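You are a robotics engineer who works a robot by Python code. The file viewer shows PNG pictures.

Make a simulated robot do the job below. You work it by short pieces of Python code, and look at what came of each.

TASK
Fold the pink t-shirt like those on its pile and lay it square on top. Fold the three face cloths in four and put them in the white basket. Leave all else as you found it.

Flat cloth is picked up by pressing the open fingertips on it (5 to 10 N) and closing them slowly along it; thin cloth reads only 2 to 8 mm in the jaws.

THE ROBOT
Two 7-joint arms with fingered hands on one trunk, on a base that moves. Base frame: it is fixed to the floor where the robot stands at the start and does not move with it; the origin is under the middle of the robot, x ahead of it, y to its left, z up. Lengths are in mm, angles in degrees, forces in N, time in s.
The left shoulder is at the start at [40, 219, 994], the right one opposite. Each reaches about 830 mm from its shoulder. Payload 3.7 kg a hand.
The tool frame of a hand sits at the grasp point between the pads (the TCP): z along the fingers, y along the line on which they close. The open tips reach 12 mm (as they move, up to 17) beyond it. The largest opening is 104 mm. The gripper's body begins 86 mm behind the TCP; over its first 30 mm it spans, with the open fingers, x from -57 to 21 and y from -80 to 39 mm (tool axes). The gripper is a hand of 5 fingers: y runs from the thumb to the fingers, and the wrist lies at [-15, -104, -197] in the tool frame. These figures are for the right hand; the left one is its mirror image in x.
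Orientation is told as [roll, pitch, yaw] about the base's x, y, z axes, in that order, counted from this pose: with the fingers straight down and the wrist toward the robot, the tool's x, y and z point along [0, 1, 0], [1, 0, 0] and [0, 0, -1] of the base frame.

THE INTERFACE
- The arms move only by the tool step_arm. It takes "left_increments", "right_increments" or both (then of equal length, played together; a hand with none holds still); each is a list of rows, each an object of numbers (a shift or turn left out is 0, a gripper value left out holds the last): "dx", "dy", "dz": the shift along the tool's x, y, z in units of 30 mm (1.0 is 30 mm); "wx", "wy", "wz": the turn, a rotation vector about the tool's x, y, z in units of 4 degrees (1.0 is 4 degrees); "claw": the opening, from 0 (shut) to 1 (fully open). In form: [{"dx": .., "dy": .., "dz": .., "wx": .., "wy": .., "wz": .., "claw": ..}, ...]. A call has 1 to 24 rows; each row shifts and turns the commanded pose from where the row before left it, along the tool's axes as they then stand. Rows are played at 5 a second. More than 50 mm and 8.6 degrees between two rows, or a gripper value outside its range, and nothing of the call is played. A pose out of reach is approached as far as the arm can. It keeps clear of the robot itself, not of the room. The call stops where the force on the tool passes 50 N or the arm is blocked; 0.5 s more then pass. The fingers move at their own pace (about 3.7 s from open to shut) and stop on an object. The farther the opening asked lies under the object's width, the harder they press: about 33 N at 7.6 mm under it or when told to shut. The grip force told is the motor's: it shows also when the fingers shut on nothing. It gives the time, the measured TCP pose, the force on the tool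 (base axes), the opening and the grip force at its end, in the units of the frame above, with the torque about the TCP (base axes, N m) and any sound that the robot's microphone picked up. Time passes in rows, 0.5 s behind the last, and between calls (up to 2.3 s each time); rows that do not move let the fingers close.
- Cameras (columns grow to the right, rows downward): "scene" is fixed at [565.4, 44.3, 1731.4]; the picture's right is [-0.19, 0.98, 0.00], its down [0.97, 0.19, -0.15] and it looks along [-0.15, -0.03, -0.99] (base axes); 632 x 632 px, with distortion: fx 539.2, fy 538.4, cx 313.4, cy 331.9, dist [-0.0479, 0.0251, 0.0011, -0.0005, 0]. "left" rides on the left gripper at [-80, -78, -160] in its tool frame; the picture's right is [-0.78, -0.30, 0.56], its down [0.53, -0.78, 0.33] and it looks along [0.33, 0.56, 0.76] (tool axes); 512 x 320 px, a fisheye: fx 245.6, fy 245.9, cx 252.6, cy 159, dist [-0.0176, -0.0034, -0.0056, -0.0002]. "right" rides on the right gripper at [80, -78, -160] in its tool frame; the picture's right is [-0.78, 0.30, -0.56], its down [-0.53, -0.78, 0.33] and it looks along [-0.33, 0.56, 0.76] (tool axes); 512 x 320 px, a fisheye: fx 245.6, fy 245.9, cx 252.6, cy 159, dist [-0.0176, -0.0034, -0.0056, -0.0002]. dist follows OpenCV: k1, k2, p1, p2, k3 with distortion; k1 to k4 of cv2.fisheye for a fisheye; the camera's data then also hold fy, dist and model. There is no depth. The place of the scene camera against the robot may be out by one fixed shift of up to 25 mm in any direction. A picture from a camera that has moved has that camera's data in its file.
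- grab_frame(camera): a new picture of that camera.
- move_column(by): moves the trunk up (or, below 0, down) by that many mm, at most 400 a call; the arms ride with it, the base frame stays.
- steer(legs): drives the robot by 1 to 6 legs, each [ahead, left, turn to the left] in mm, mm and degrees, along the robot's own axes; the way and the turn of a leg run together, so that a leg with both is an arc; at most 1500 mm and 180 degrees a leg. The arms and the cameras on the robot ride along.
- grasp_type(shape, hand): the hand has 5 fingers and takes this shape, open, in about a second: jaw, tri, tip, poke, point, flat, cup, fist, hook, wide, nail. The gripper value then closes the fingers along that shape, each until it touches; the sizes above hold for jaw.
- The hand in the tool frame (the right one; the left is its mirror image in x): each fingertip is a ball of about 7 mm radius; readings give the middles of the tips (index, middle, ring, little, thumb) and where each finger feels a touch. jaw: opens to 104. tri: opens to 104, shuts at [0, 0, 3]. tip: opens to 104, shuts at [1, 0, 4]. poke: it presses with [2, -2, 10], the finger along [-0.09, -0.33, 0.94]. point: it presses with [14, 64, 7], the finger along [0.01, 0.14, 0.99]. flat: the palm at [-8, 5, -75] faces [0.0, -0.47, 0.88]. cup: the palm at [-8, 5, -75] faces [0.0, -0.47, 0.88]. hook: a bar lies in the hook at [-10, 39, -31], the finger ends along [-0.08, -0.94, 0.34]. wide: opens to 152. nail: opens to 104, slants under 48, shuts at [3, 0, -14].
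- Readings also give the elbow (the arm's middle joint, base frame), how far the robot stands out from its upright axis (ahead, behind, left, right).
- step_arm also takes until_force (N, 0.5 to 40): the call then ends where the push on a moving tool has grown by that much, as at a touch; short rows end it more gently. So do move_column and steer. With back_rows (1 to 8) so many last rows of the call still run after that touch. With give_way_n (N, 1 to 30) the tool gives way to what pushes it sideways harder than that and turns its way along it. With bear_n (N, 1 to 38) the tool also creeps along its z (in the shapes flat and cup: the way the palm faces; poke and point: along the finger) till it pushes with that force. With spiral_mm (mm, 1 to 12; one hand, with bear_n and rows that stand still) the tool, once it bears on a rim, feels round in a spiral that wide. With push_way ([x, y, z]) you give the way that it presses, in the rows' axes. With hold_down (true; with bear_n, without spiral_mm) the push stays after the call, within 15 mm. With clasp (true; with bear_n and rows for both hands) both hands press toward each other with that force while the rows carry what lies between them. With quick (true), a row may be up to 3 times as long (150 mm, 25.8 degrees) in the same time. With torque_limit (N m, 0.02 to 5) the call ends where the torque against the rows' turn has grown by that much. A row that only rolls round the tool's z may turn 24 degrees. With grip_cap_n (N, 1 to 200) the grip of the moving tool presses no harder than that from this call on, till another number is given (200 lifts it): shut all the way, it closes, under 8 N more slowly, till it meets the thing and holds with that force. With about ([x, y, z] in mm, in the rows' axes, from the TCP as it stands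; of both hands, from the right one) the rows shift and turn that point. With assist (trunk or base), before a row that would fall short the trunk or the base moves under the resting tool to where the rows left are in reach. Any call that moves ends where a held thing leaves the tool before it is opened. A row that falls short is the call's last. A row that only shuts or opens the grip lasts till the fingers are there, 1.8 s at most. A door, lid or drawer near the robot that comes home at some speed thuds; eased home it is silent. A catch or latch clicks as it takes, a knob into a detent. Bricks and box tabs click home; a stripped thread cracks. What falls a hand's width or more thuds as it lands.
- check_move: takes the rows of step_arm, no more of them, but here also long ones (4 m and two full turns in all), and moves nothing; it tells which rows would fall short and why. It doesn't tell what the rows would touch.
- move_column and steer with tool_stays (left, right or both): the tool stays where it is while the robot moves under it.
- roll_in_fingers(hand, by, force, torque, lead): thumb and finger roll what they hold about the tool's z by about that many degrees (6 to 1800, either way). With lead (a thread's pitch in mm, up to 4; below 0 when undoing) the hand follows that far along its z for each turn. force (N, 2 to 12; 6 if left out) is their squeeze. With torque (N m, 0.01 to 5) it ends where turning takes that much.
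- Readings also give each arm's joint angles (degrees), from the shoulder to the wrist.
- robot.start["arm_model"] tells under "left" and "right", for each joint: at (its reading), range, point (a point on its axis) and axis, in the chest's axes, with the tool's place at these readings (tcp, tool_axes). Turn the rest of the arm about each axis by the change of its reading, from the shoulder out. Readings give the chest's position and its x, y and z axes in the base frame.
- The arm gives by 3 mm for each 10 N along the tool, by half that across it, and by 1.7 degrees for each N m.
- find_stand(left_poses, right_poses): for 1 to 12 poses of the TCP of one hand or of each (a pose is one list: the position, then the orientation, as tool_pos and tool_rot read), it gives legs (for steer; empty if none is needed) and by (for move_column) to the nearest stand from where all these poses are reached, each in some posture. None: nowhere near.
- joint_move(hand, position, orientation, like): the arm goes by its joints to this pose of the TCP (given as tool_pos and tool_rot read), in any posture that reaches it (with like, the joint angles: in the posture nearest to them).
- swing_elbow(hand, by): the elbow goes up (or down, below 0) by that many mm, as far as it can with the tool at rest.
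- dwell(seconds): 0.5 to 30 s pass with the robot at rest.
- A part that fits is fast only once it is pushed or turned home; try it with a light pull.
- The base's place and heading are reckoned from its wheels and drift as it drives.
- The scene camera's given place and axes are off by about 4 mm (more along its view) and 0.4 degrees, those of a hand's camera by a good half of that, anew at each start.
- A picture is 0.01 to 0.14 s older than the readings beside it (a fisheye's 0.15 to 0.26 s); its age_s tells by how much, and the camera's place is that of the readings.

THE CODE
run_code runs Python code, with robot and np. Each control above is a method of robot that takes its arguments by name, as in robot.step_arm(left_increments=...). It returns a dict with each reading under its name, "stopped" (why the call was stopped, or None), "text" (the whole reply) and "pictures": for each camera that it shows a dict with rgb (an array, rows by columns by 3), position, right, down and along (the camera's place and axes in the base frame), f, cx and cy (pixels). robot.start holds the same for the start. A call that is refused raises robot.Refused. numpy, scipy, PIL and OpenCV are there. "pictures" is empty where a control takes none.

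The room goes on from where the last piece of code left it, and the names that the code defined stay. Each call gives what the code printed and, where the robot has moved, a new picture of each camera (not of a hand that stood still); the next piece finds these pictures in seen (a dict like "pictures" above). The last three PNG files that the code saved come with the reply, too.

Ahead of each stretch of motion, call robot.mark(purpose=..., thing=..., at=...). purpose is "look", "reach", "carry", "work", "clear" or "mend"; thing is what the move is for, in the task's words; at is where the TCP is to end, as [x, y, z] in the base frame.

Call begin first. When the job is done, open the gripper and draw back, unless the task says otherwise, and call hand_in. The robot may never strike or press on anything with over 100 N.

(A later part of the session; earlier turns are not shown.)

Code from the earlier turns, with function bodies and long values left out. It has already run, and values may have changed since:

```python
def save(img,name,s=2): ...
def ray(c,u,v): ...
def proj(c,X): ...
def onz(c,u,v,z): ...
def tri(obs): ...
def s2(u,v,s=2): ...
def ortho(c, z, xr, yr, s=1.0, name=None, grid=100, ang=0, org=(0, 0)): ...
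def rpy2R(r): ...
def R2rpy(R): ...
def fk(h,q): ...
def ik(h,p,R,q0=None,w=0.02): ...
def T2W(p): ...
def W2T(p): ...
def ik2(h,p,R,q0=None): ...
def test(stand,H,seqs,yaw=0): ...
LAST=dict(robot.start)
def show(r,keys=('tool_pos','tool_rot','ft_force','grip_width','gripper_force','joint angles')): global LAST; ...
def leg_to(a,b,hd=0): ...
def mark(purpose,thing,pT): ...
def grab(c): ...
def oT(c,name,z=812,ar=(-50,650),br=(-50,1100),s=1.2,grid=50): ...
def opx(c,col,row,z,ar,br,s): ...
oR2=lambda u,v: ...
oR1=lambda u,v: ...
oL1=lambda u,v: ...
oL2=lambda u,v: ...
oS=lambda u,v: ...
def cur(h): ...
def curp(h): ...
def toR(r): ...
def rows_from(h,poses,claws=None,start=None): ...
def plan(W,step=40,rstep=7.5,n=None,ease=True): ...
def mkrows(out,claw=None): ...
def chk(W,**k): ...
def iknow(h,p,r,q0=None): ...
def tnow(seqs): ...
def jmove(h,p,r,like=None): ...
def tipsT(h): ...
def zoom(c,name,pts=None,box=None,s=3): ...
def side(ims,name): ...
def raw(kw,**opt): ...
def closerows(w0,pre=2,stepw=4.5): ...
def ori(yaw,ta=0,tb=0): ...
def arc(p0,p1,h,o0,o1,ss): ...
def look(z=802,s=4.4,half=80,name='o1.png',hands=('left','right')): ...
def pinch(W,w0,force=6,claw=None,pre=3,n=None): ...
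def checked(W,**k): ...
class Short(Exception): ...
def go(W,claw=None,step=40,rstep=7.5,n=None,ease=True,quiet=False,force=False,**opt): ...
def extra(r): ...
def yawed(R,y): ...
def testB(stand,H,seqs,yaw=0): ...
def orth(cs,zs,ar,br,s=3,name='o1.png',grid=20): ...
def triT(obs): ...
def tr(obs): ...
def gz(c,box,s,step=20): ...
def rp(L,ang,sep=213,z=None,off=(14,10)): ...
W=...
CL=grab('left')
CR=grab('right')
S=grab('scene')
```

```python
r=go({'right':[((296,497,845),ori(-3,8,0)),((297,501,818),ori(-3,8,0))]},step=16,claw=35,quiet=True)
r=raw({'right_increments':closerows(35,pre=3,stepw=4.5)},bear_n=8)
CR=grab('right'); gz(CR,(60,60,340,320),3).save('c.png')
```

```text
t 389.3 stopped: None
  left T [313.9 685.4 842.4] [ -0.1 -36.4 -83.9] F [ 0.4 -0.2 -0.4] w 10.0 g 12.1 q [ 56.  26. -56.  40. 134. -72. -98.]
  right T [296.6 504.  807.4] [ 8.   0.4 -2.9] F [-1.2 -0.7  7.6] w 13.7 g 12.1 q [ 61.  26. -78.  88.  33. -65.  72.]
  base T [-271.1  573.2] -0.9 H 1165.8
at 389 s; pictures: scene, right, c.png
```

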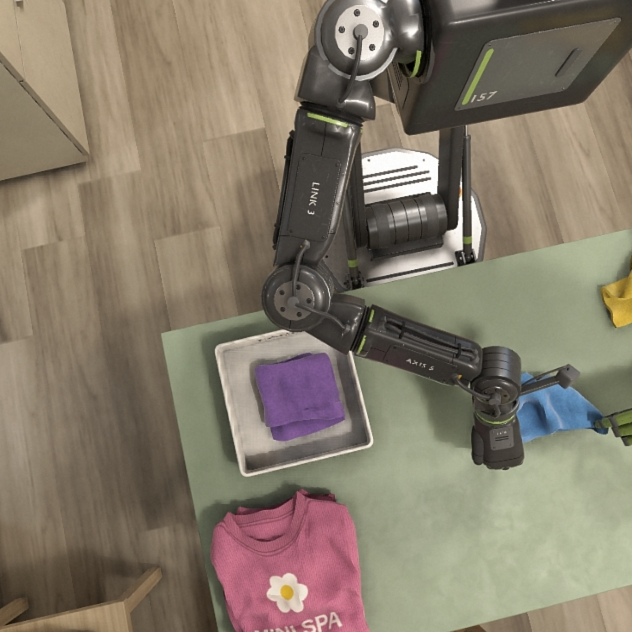

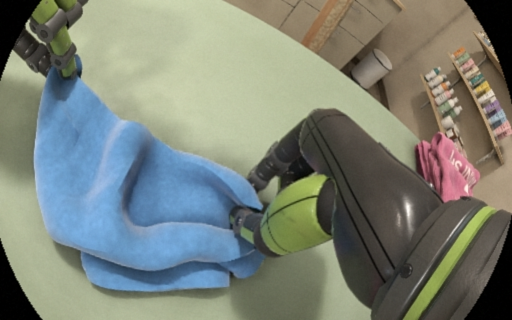

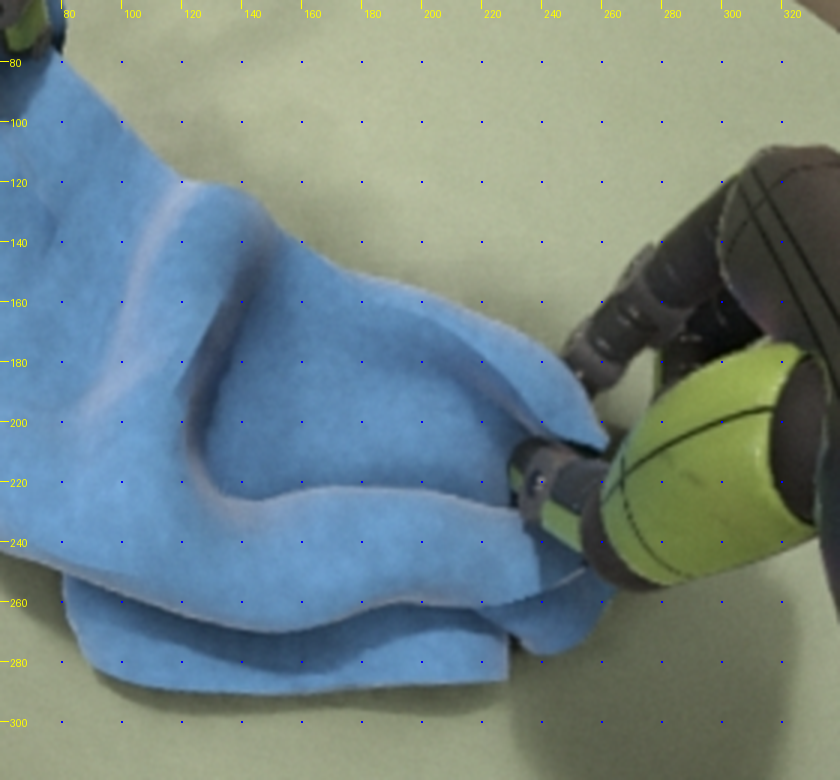

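```python
mark('mend','blue face cloth',(215,690,965))
W={'right':[((292,498,850),ori(-2,8,0)),((250,476,925),ori(0,8,0)),((205,464,962),ori(0,8,0))],
   'left':[((306,688,870),yawed(ori(0,0,-38),-86)),((262,690,935),yawed(ori(0,0,-42),-92)),((218,690,968),yawed(ori(0,0,-42),-96))]}
r=go(W,step=18)
CL=grab('left');CR=grab('right');S=grab('scene')
side([gz(CL,(200,100,420,320),3.2),gz(CR,(0,60,300,320),2.8)],'c.png')
```

```text
t 392.9 stopped: None
  left T [218.1 688.8 967.2] [ -0.3 -41.8 -95.6] F [ 0.5 -0.2 -0.8] w 10.1 g 11.7 q [ 55.  44. -54.  76. 142. -72. -83.]
  right T [205.  463.9 957.4] [ 7.8  0.1 -0.2] F [ 0.4 -0.1 -0.3] w 9.8 g 11.9 q [ 70.  42. -70. 120.  47. -85.  74.]
  base T [-271.1  573.1] -0.9 H 1166.8
at 393 s; pictures: scene, right, left, c.png
```

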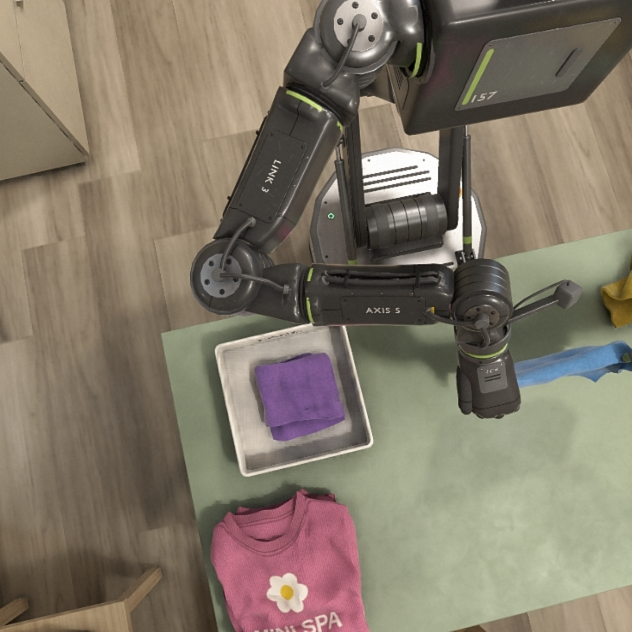

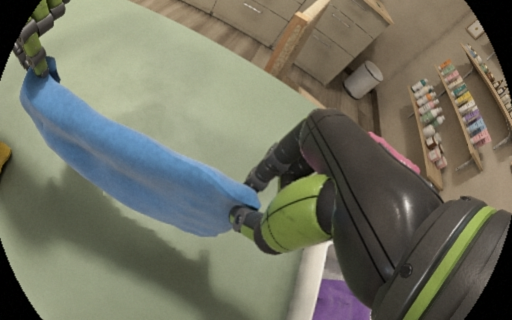

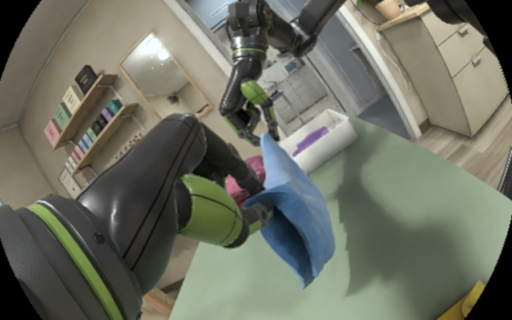

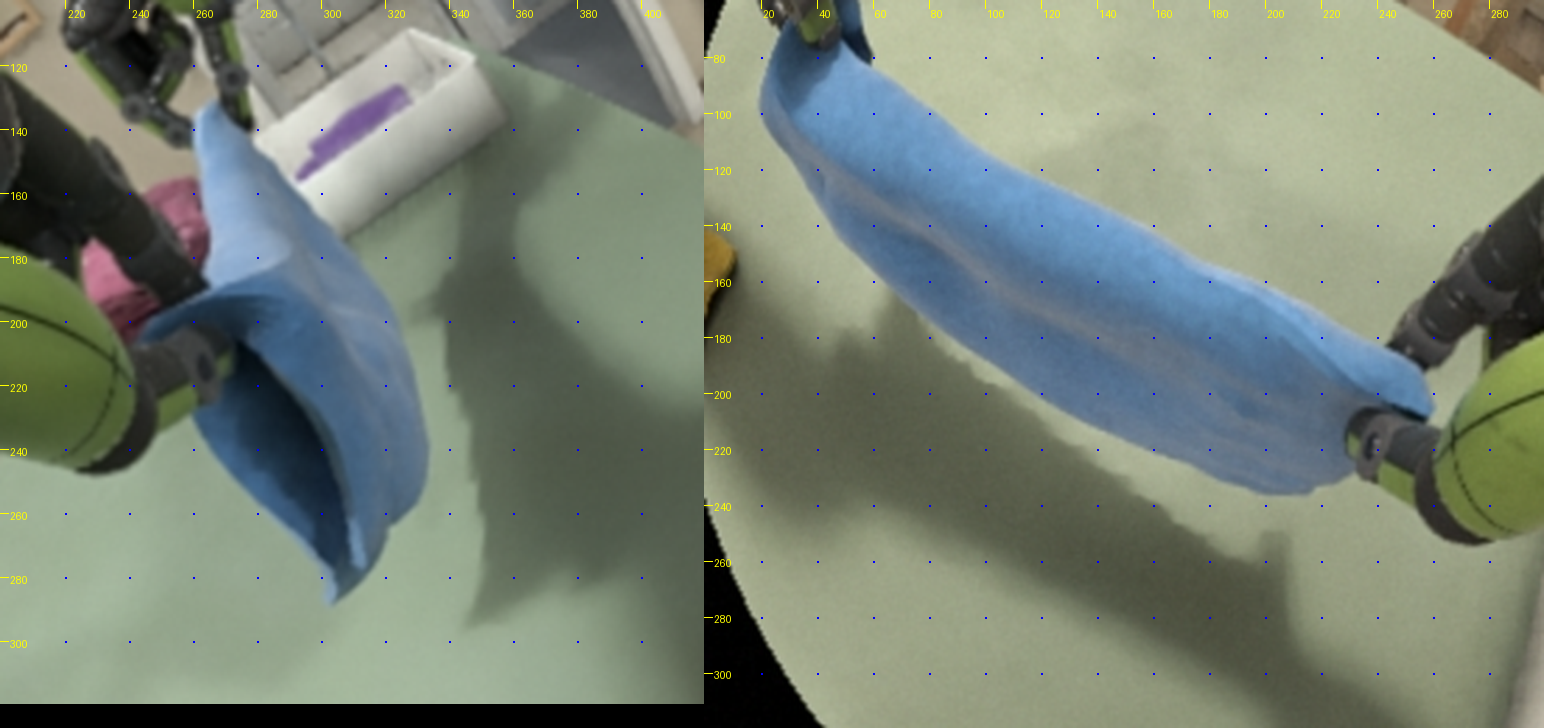

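```python
W={'right':[((209,463,918),ori(0,8,3)),((250,463,872),ori(0,8,14)),((296,463,824),ori(0,8,24))],
   'left':[((222,691,925),yawed(ori(0,0,-42),-94)),((262,691,880),yawed(ori(0,0,-40),-90)),((306,691,834),yawed(ori(0,0,-38),-86))]}
r=go(W,step=15)
CL=grab('left');CR=grab('right');S=grab('scene')
side([gz(CL,(200,80,440,320),3.0),gz(CR,(0,20,300,320),2.5)],'c.png')
orth([CR,S],[808],(150,400),(420,740),s=2.4)
```

```text
t 397.3 stopped: None
  left T [306.9 690.4 834.2] [ -0.1 -38.  -86. ] F [ 0.3 -0.3 -0.3] w 10.1 g 12.3 q [  56.   25.  -56.   36.  136.  -76. -102.]
  right T [295.  463.7 824.3] [ 8.9 23.7  3.6] F [ 1.1  0.2 -0.3] w 9.1 g 12.2 q [ 67.  24. -73.  68.  66. -74.  42.]
  base T [-271.1  573.1] -0.9 H 1166.0
at 397 s; pictures: scene, right, left, c.png, o1.png
```

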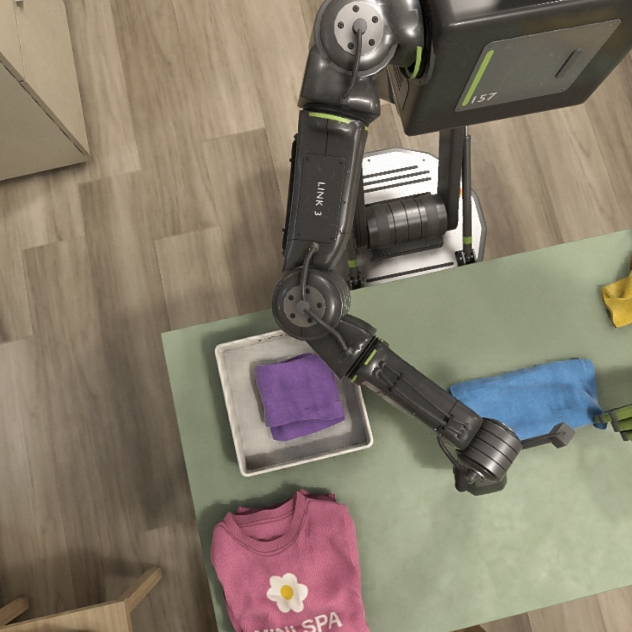

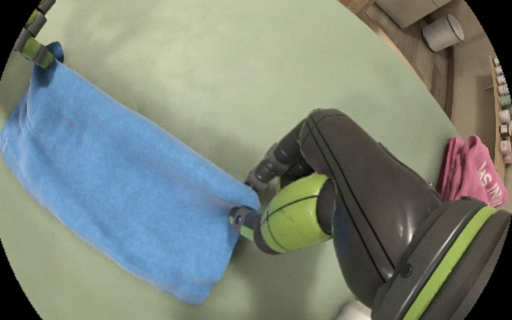

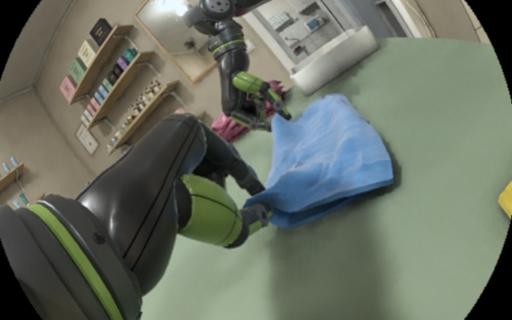

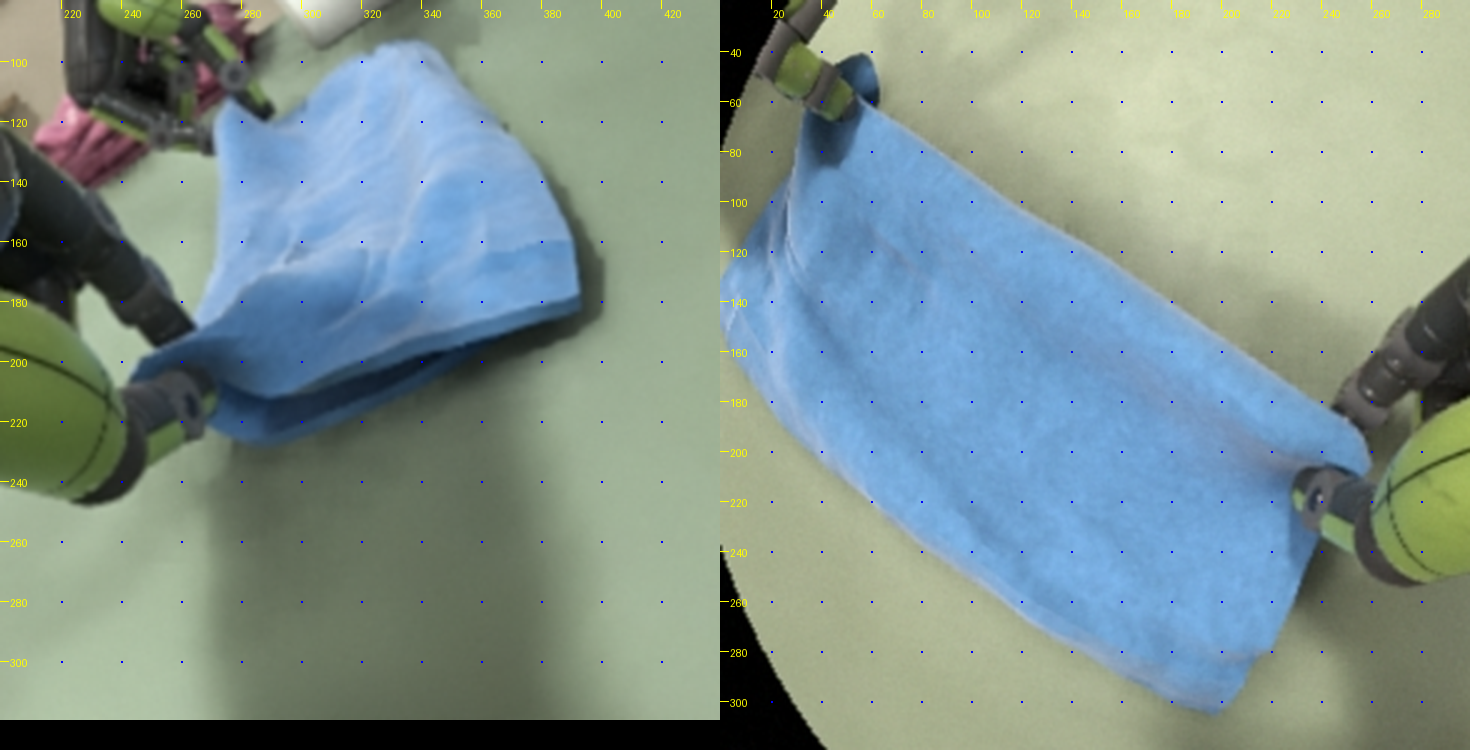

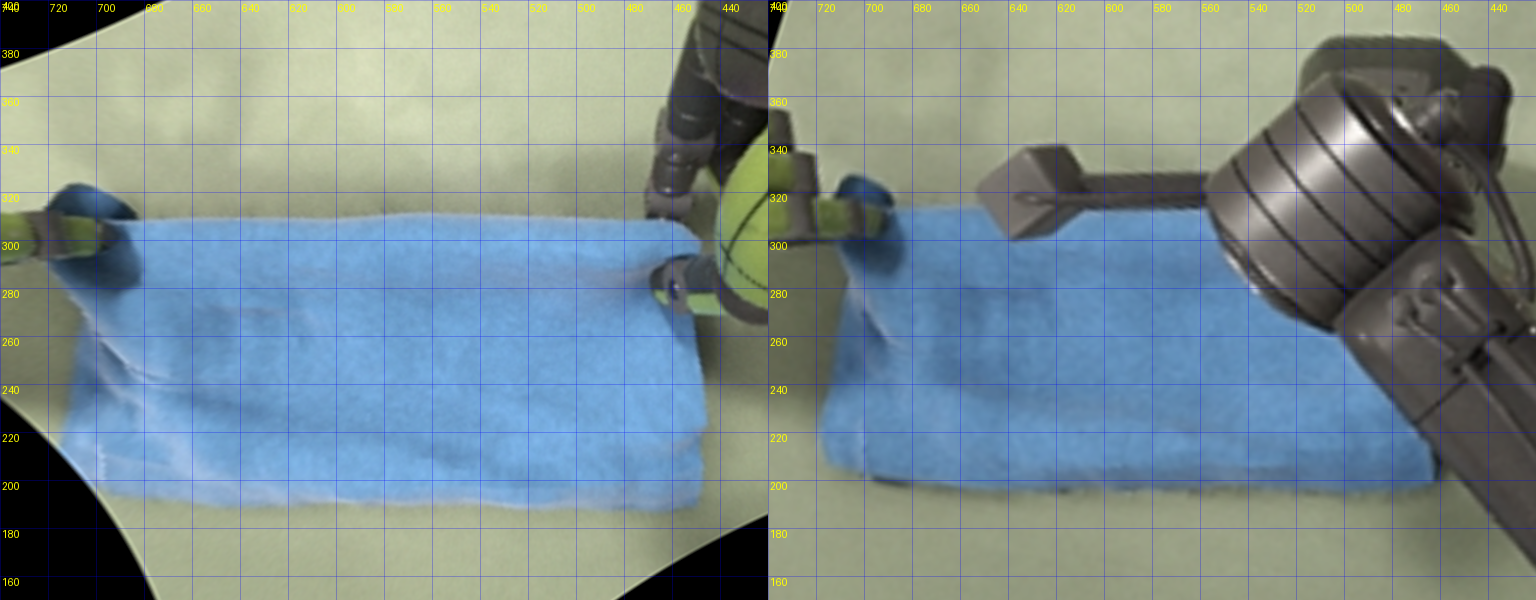

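```python
r=go({'left':[((308,696,835),yawed(ori(0,0,-38),-86))],'right':[((300,462,828),ori(0,8,24))]},claw={'left':28,'right':34},n=3,quiet=True)
W={'left':[((312,735,842),yawed(ori(0,0,-36),-84)),((285,790,890),yawed(ori(0,-2,-20),-62)),((240,820,915),yawed(ori(0,-4,-4),-35))],
   'right':[((312,455,862),ori(5,8,20)),((285,520,885),yawed(ori(0,4,6),45)),((254,585,858),yawed(ori(0,0,0),89))]}
r=go(W,step=28,claw={'left':40,'right':62})
CL=grab('left');CR=grab('right');S=grab('scene')
side([gz(CL,(260,0,512,260),3.0),gz(CR,(60,20,340,320),2.6)],'c.png')
orth([CL,CR,S],[810],(150,360),(420,740),s=1.65)
```

```text
t 402.4 stopped: None
  left T [239.1 819.2 914.8] [ -4.   -4.2 -34.9] F [ 0.3  0.1 -0.2] w 40.0 g 0.0 q [ 72.  67. -79. 105.  83. -45.   4.]
  right T [254.3 583.6 857.3] [-0.2  0.4 89.1] F [ 0.1 -0.1  0.1] w 60.1 g 0.2 q [ 66.  17. -70.  69.  90. -66. -47.]
  base T [-271.1  573.2] -0.9 H 1166.6
at 402 s; pictures: scene, right, left, c.png, o1.png
```

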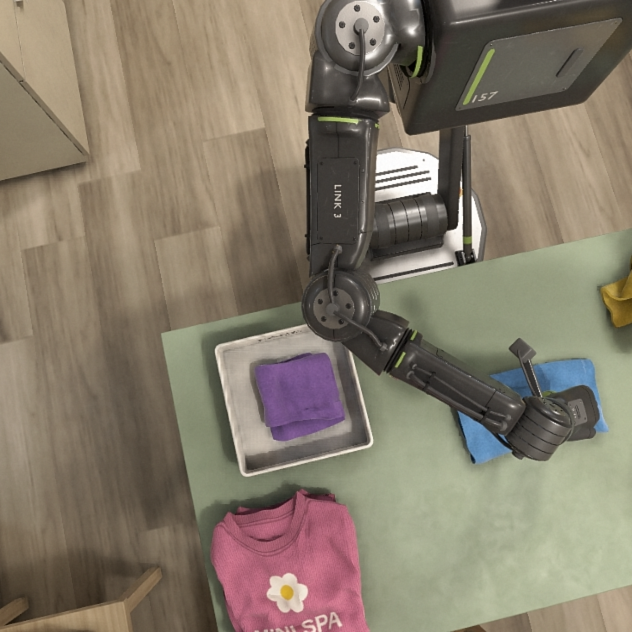

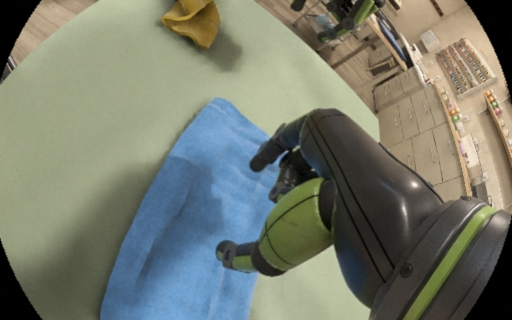

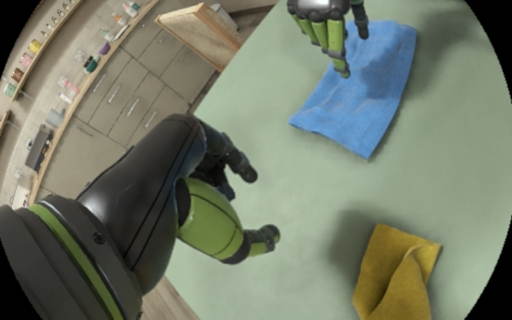

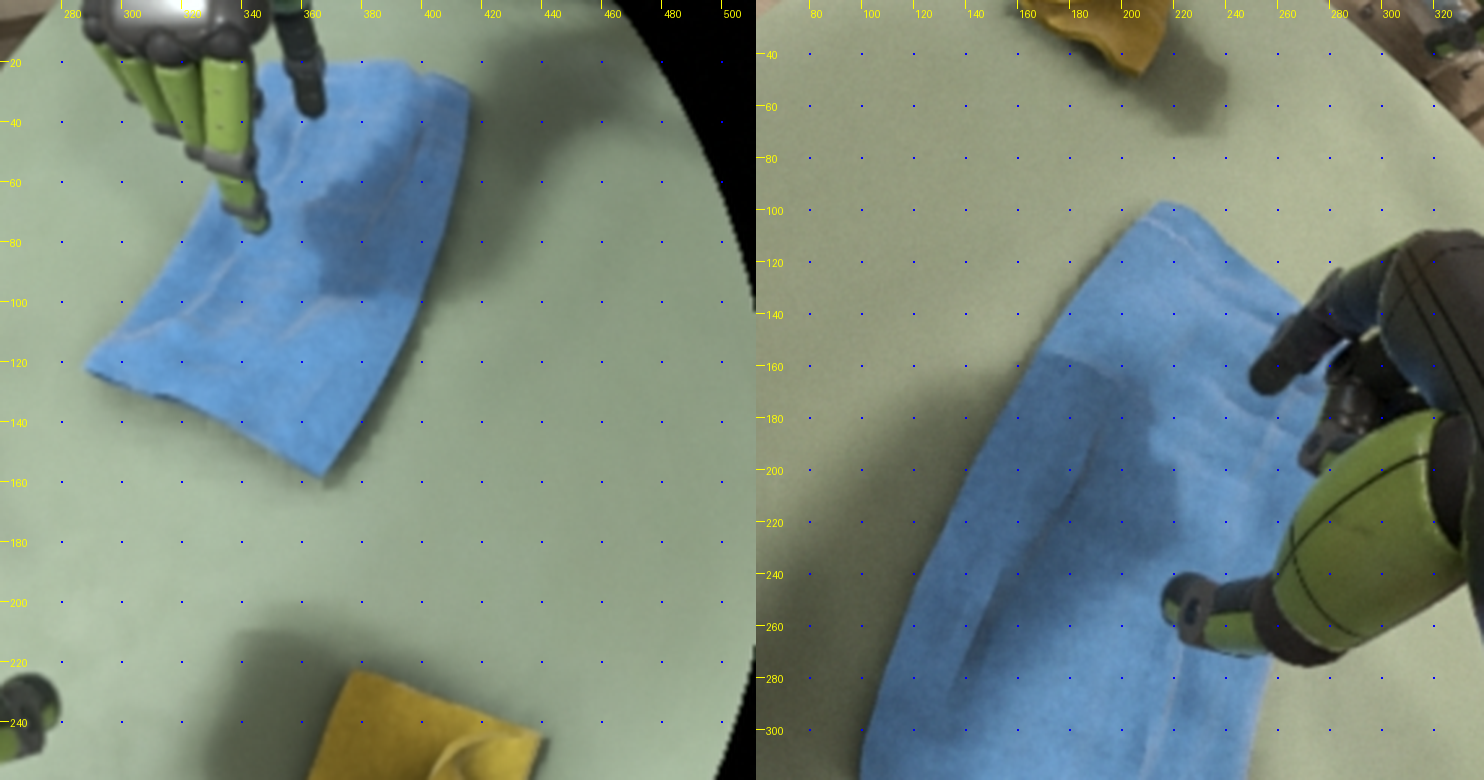

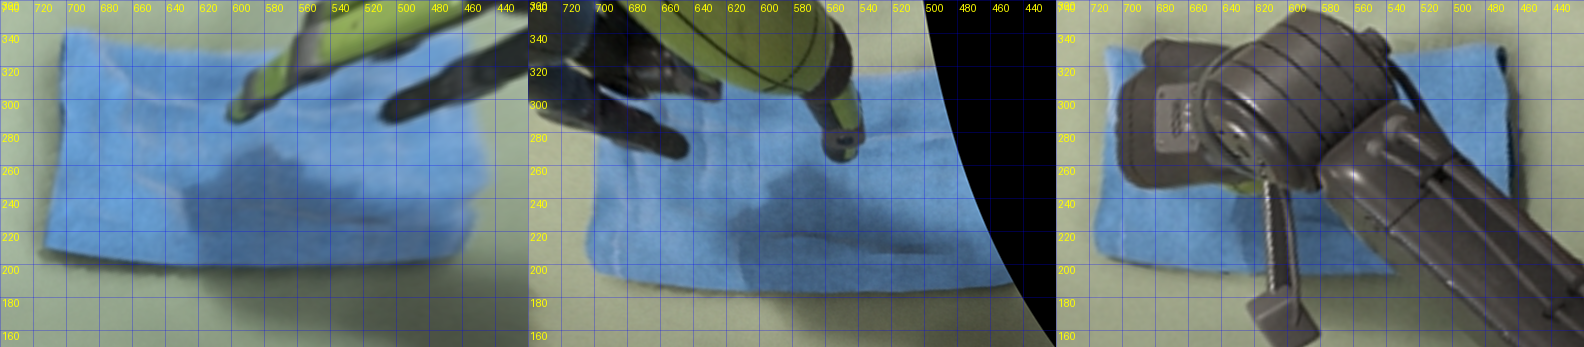

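```python
mark('work','blue face cloth',(255,586,812))
r=go({'right':[((254,586,820),yawed(ori(0,0,0),90))]},step=12,quiet=True)
r=raw({'right_increments':closerows(60,pre=3,stepw=5)},bear_n=8)
CL=grab('left');CR=grab('right')
side([gz(CL,(280,0,480,200),3.2),gz(CR,(100,60,340,320),2.8)],'o1.png')
```

```text
t 408.8 stopped: None
  left T [238.4 818.6 915.3] [ -3.9  -4.2 -34.9] F [ 0.3 -0.  -0.3] w 40.0 g 0.0 q [ 72.  67. -79. 105.  83. -45.   4.]
  right T [253.5 587.4 810.7] [-0.1 -0.2 90.1] F [ 0.1 -0.9  7.7] w 20.4 g 12.2 q [ 62.  14. -70.  63.  89. -64. -54.]
  base T [-271.1  573.1] -0.9 H 1166.7
at 409 s; pictures: scene, right, o1.png
```

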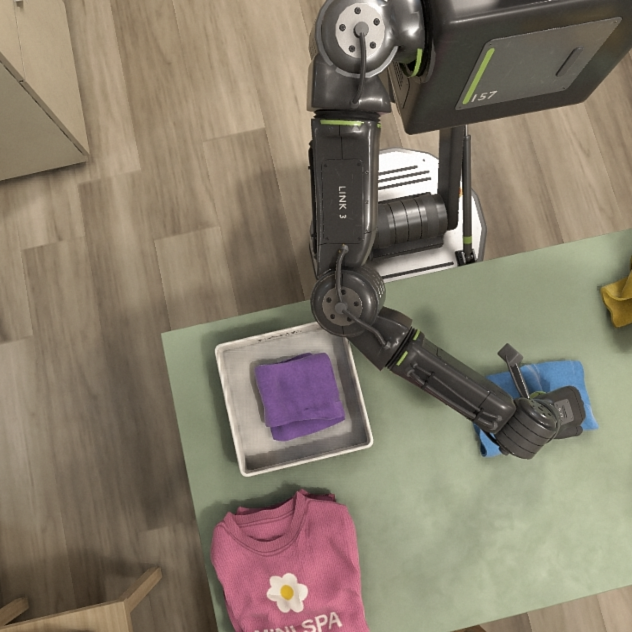

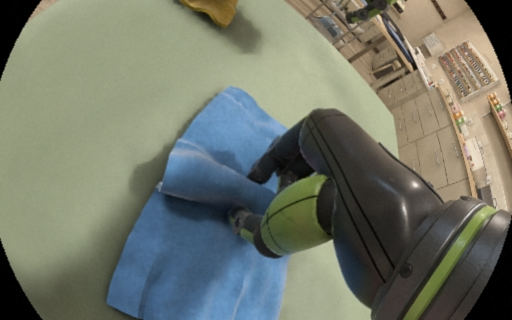

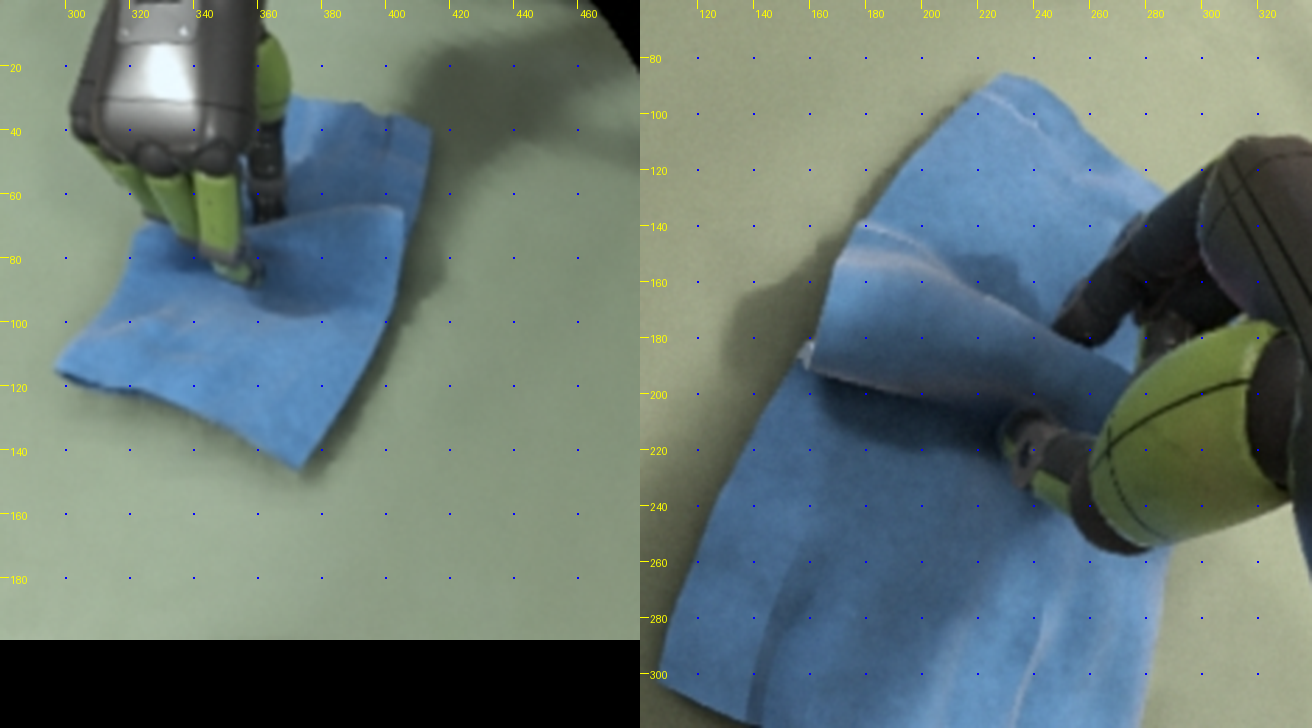

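```python
r=go({'right':[((254,587,875),yawed(ori(0,0,0),90)),((250,570,950),yawed(ori(0,0,0),90))]},step=15,quiet=True)
CR=grab('right');CL=grab('left'); im1=side([gz(CL,(280,0,480,200),3.2),gz(CR,(120,100,340,320),3.2)],'o1.png')
print(LAST['right_grip_width'])
mark('carry','blue face cloth',(141,224,965))
W={'right':[((230,490,1000),yawed(ori(0,0,-4),90)),((165,300,1005),yawed(ori(0,0,-20),90)),((142,222,968),yawed(ori(0,0,-32),90))],
   'left':[((215,860,925),yawed(ori(0,-4,-2),-28)),((160,960,935),yawed(ori(0,-4,0),-14)),((120,1010,935),yawed(ori(0,-4,0),-8))]}
r=go(W,step=28)
CL=grab('left');CR=grab('right');S=grab('scene')
side([gz(CR,(60,60,340,320),2.8),oT(S,None,z=850,ar=(20,300),br=(50,350),s=2.6)],'c.png')
```

```text
12.2
t 416.1 stopped: None
  left T [ 119.8 1010.4  935.8] [-4.  -0.1 -8.1] F [ 0.2 -0.2 -0.1] w 40.0 g 0.2 q [ 68. 102. -78. 115.  88. -42.   9.]
  right T [141.9 221.4 967.7] [ -0.3 -31.9  89.9] F [ 0.6 -0.6 -1.2] w 12.3 g 11.5 q [ 42.  67. -38.  73. 141. -94. -90.]
  base T [-271.1  573.1] -0.9 H 1166.4
at 416 s; pictures: scene, right, left, o1.png, c.png
```

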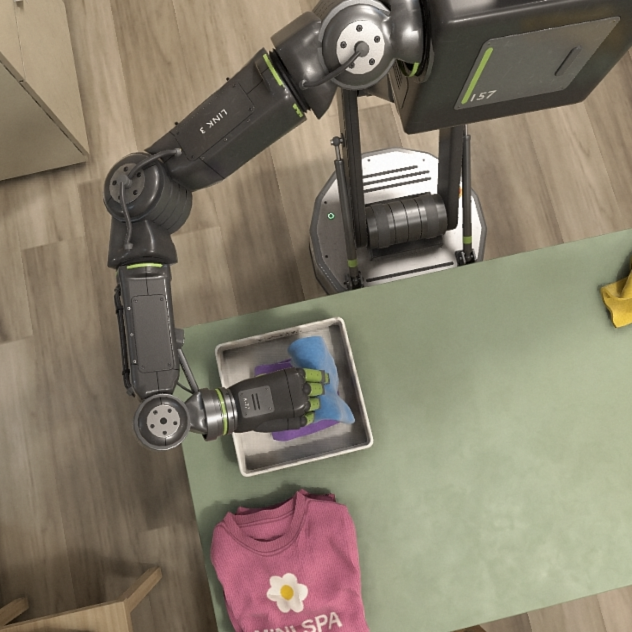

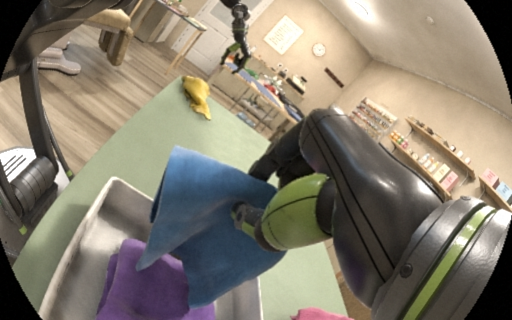

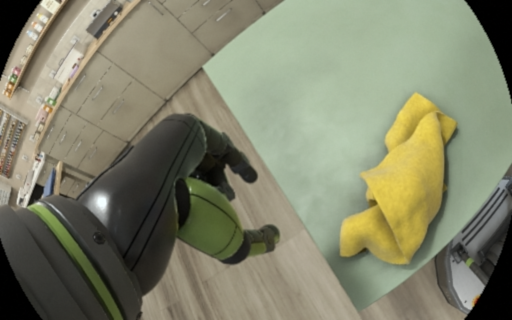

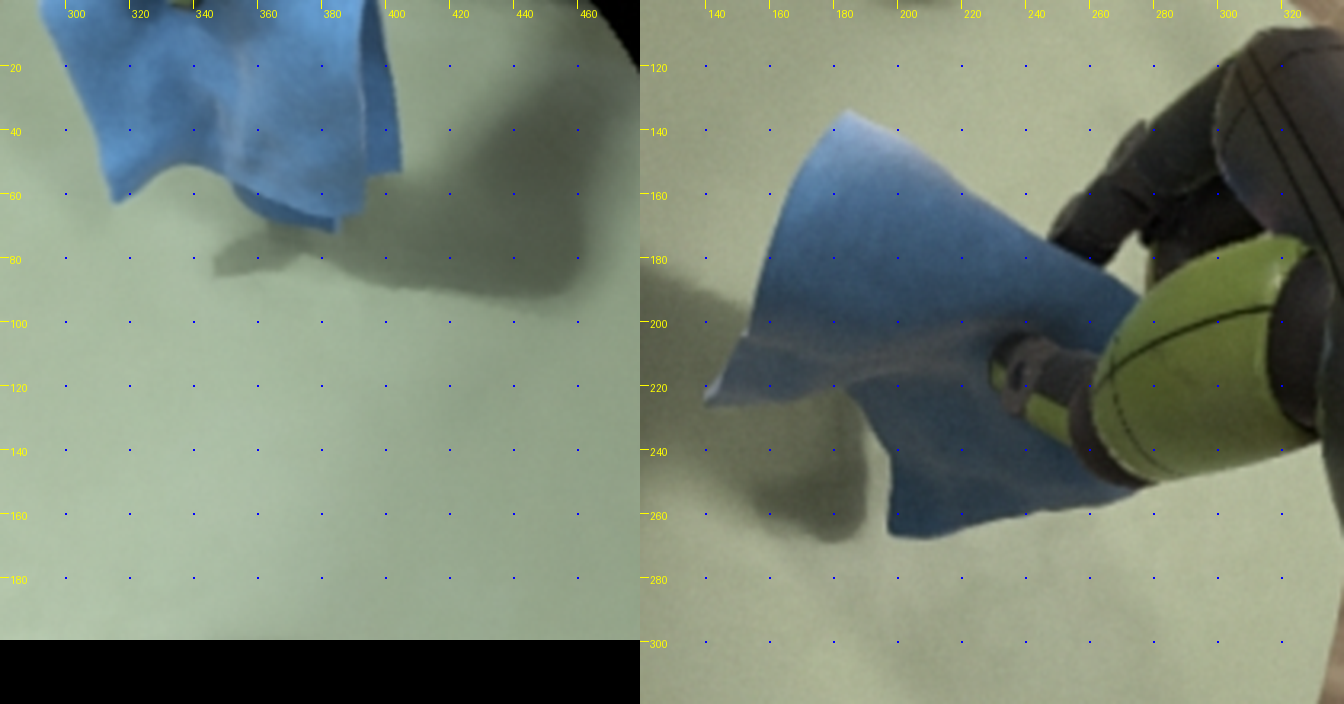

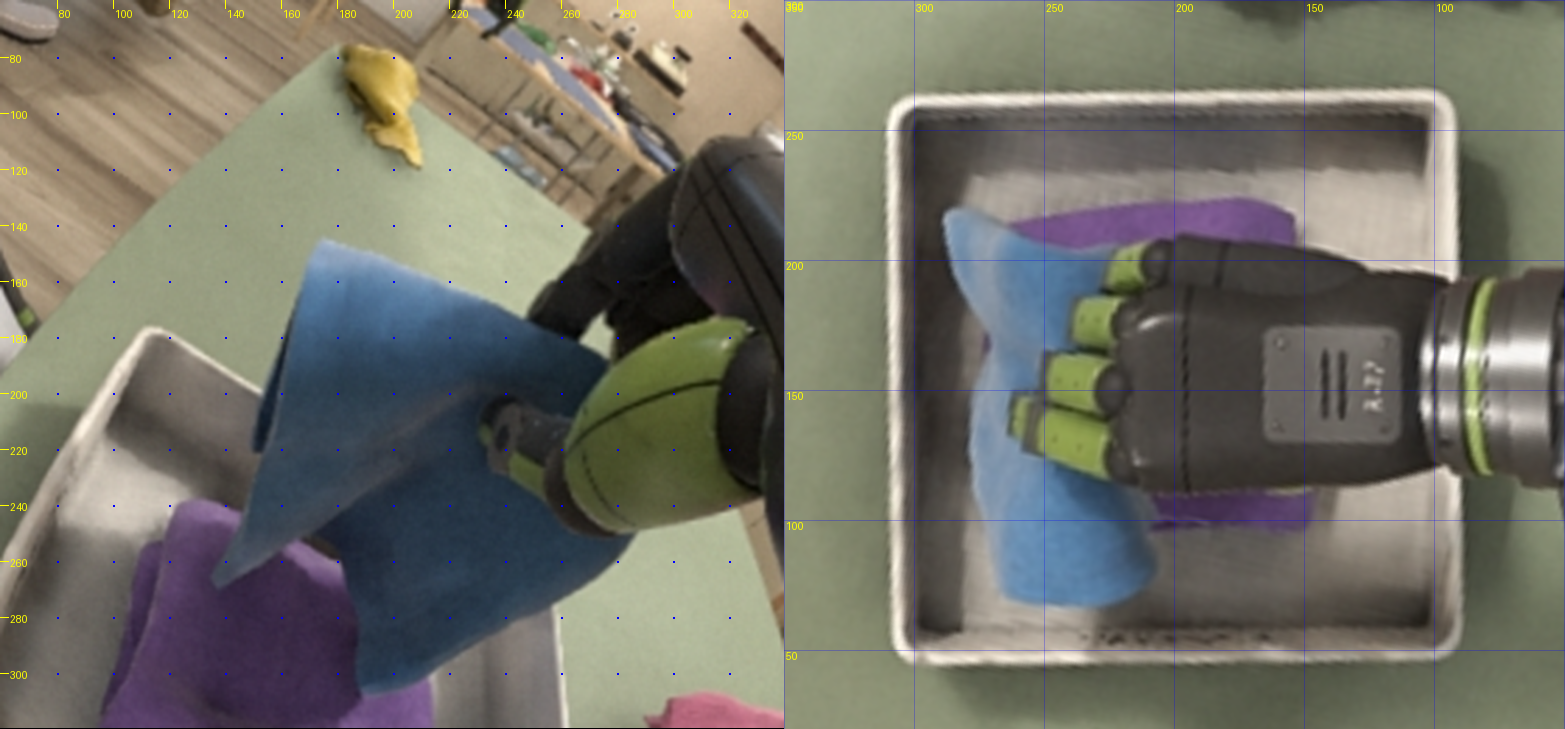

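```python
W={'right':[((146,230,942),yawed(ori(0,0,-36),90)),((146,196,920),yawed(ori(0,0,-36),90)),((146,172,897),yawed(ori(0,0,-34),90))]}
r=go(W,step=12)
CR=grab('right');S=grab('scene')
side([gz(CR,(60,60,340,320),2.8),oT(S,None,z=850,ar=(20,300),br=(50,350),s=2.6)],'c.png')
```

```text
t 418.7 stopped: None
  left T [ 119.9 1010.   935.9] [-4.  -0.1 -8.1] F [ 0.1 -0.  -0.1] w 40.0 g 0.0 q [ 68. 102. -78. 115.  88. -42.   9.]
  right T [146.  172.1 897.4] [  0.4 -34.2  90. ] F [ 0.8 -0.9 -1.3] w 12.3 g 12.0 q [  44.   59.  -41.   49.  137. -105. -104.]
  base T [-271.1  573.1] -0.9 H 1166.2
at 419 s; pictures: scene, right, c.png
```

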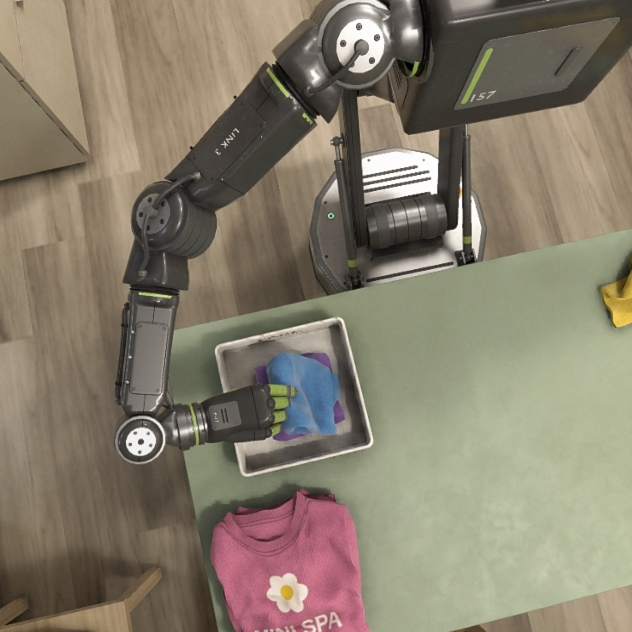

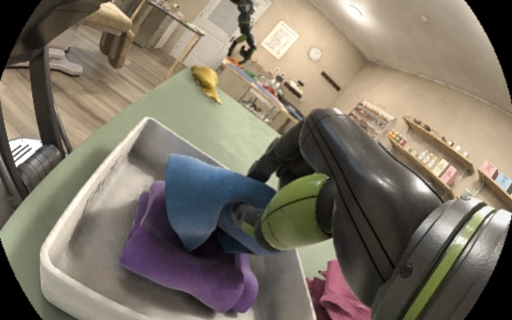

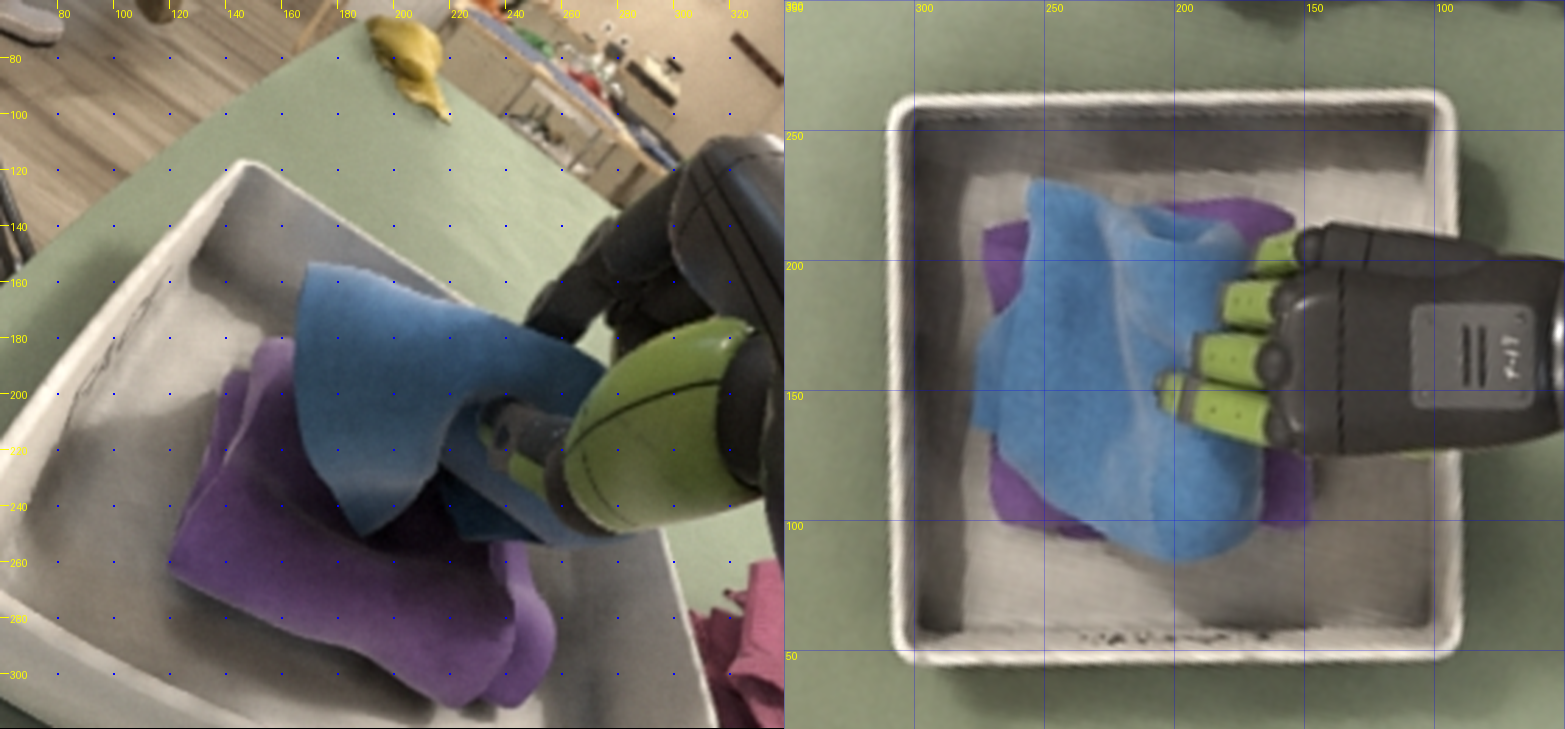

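```python
def onzT(c,u,v,z): return W2T(onz(c,u,v,z)).round(0)
for z in (830,845,860,875): print(z,onzT(CR,188,250,z),onzT(CR,170,154,z+30))
print('purple corners',onzT(CR,121,262,828),onzT(CR,222,311,828),onzT(CR,157,181,822))
print(W2T(CR['position']))
gz(CR,(130,130,300,290),6,10).save('c.png')
```

```text
830 [130. 162. 830.] [ 77. 240. 860.]
845 [124. 148. 845.] [ 76. 213. 875.]
860 [118. 134. 860.] [ 75. 187. 890.]
875 [112. 120. 875.] [ 73. 160. 905.]
purple corners [ 80. 120. 828.] [169. 114. 828.] [ 81. 240. 822.]
[ 66.27621518  16.88441002 986.1       ]
at 419 s; pictures: c.png
```

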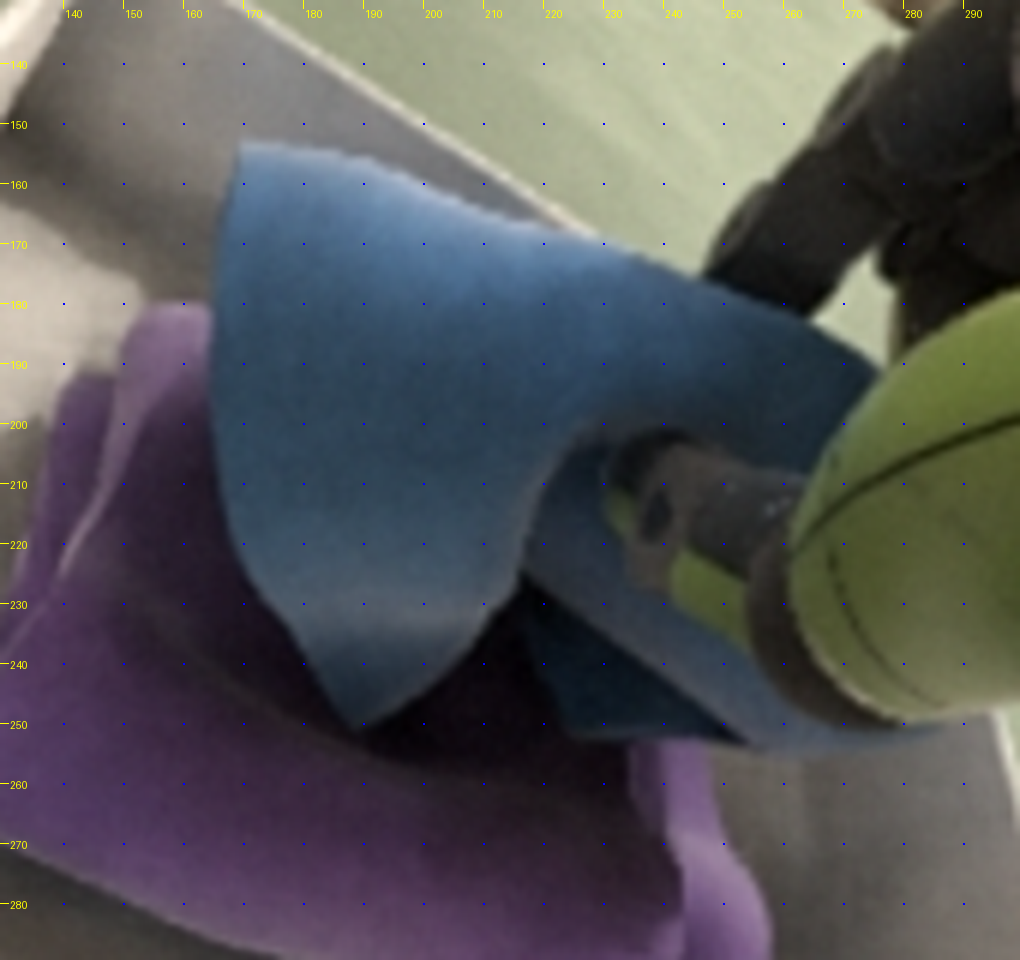

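```python
mark('mend','blue face cloth',(147,146,866))
W={'right':[((146,215,950),yawed(ori(0,0,-30),90)),((146,270,995),yawed(ori(0,0,-24),90)),((148,375,985),yawed(ori(0,0,-24),90)),((150,392,945),yawed(ori(0,0,-28),90)),((150,350,926),yawed(ori(0,0,-32),90)),((150,290,920),yawed(ori(0,0,-34),90)),((150,232,902),yawed(ori(0,0,-34),90))]}
r=go(W,step=22)
CR=grab('right');S=grab('scene')
side([gz(CR,(60,60,340,320),2.8),oT(S,None,z=870,ar=(20,300),br=(80,380),s=2.6)],'c.png')
```

```text
t 423.5 stopped: None
  left T [ 119.6 1010.1  935.6] [-4.  -0.2 -8.1] F [ 0.4 -0.1  0.1] w 40.0 g 0.0 q [ 68. 102. -78. 115.  88. -42.   9.]
  right T [150.2 231.8 901.4] [ -0.3 -34.   90. ] F [ 0.6 -0.5 -1. ] w 12.5 g 12.5 q [ 38.  61. -39.  66. 139. -93. -98.]
  base T [-271.1  573.2] -0.9 H 1166.6
at 424 s; pictures: scene, right, c.png
```

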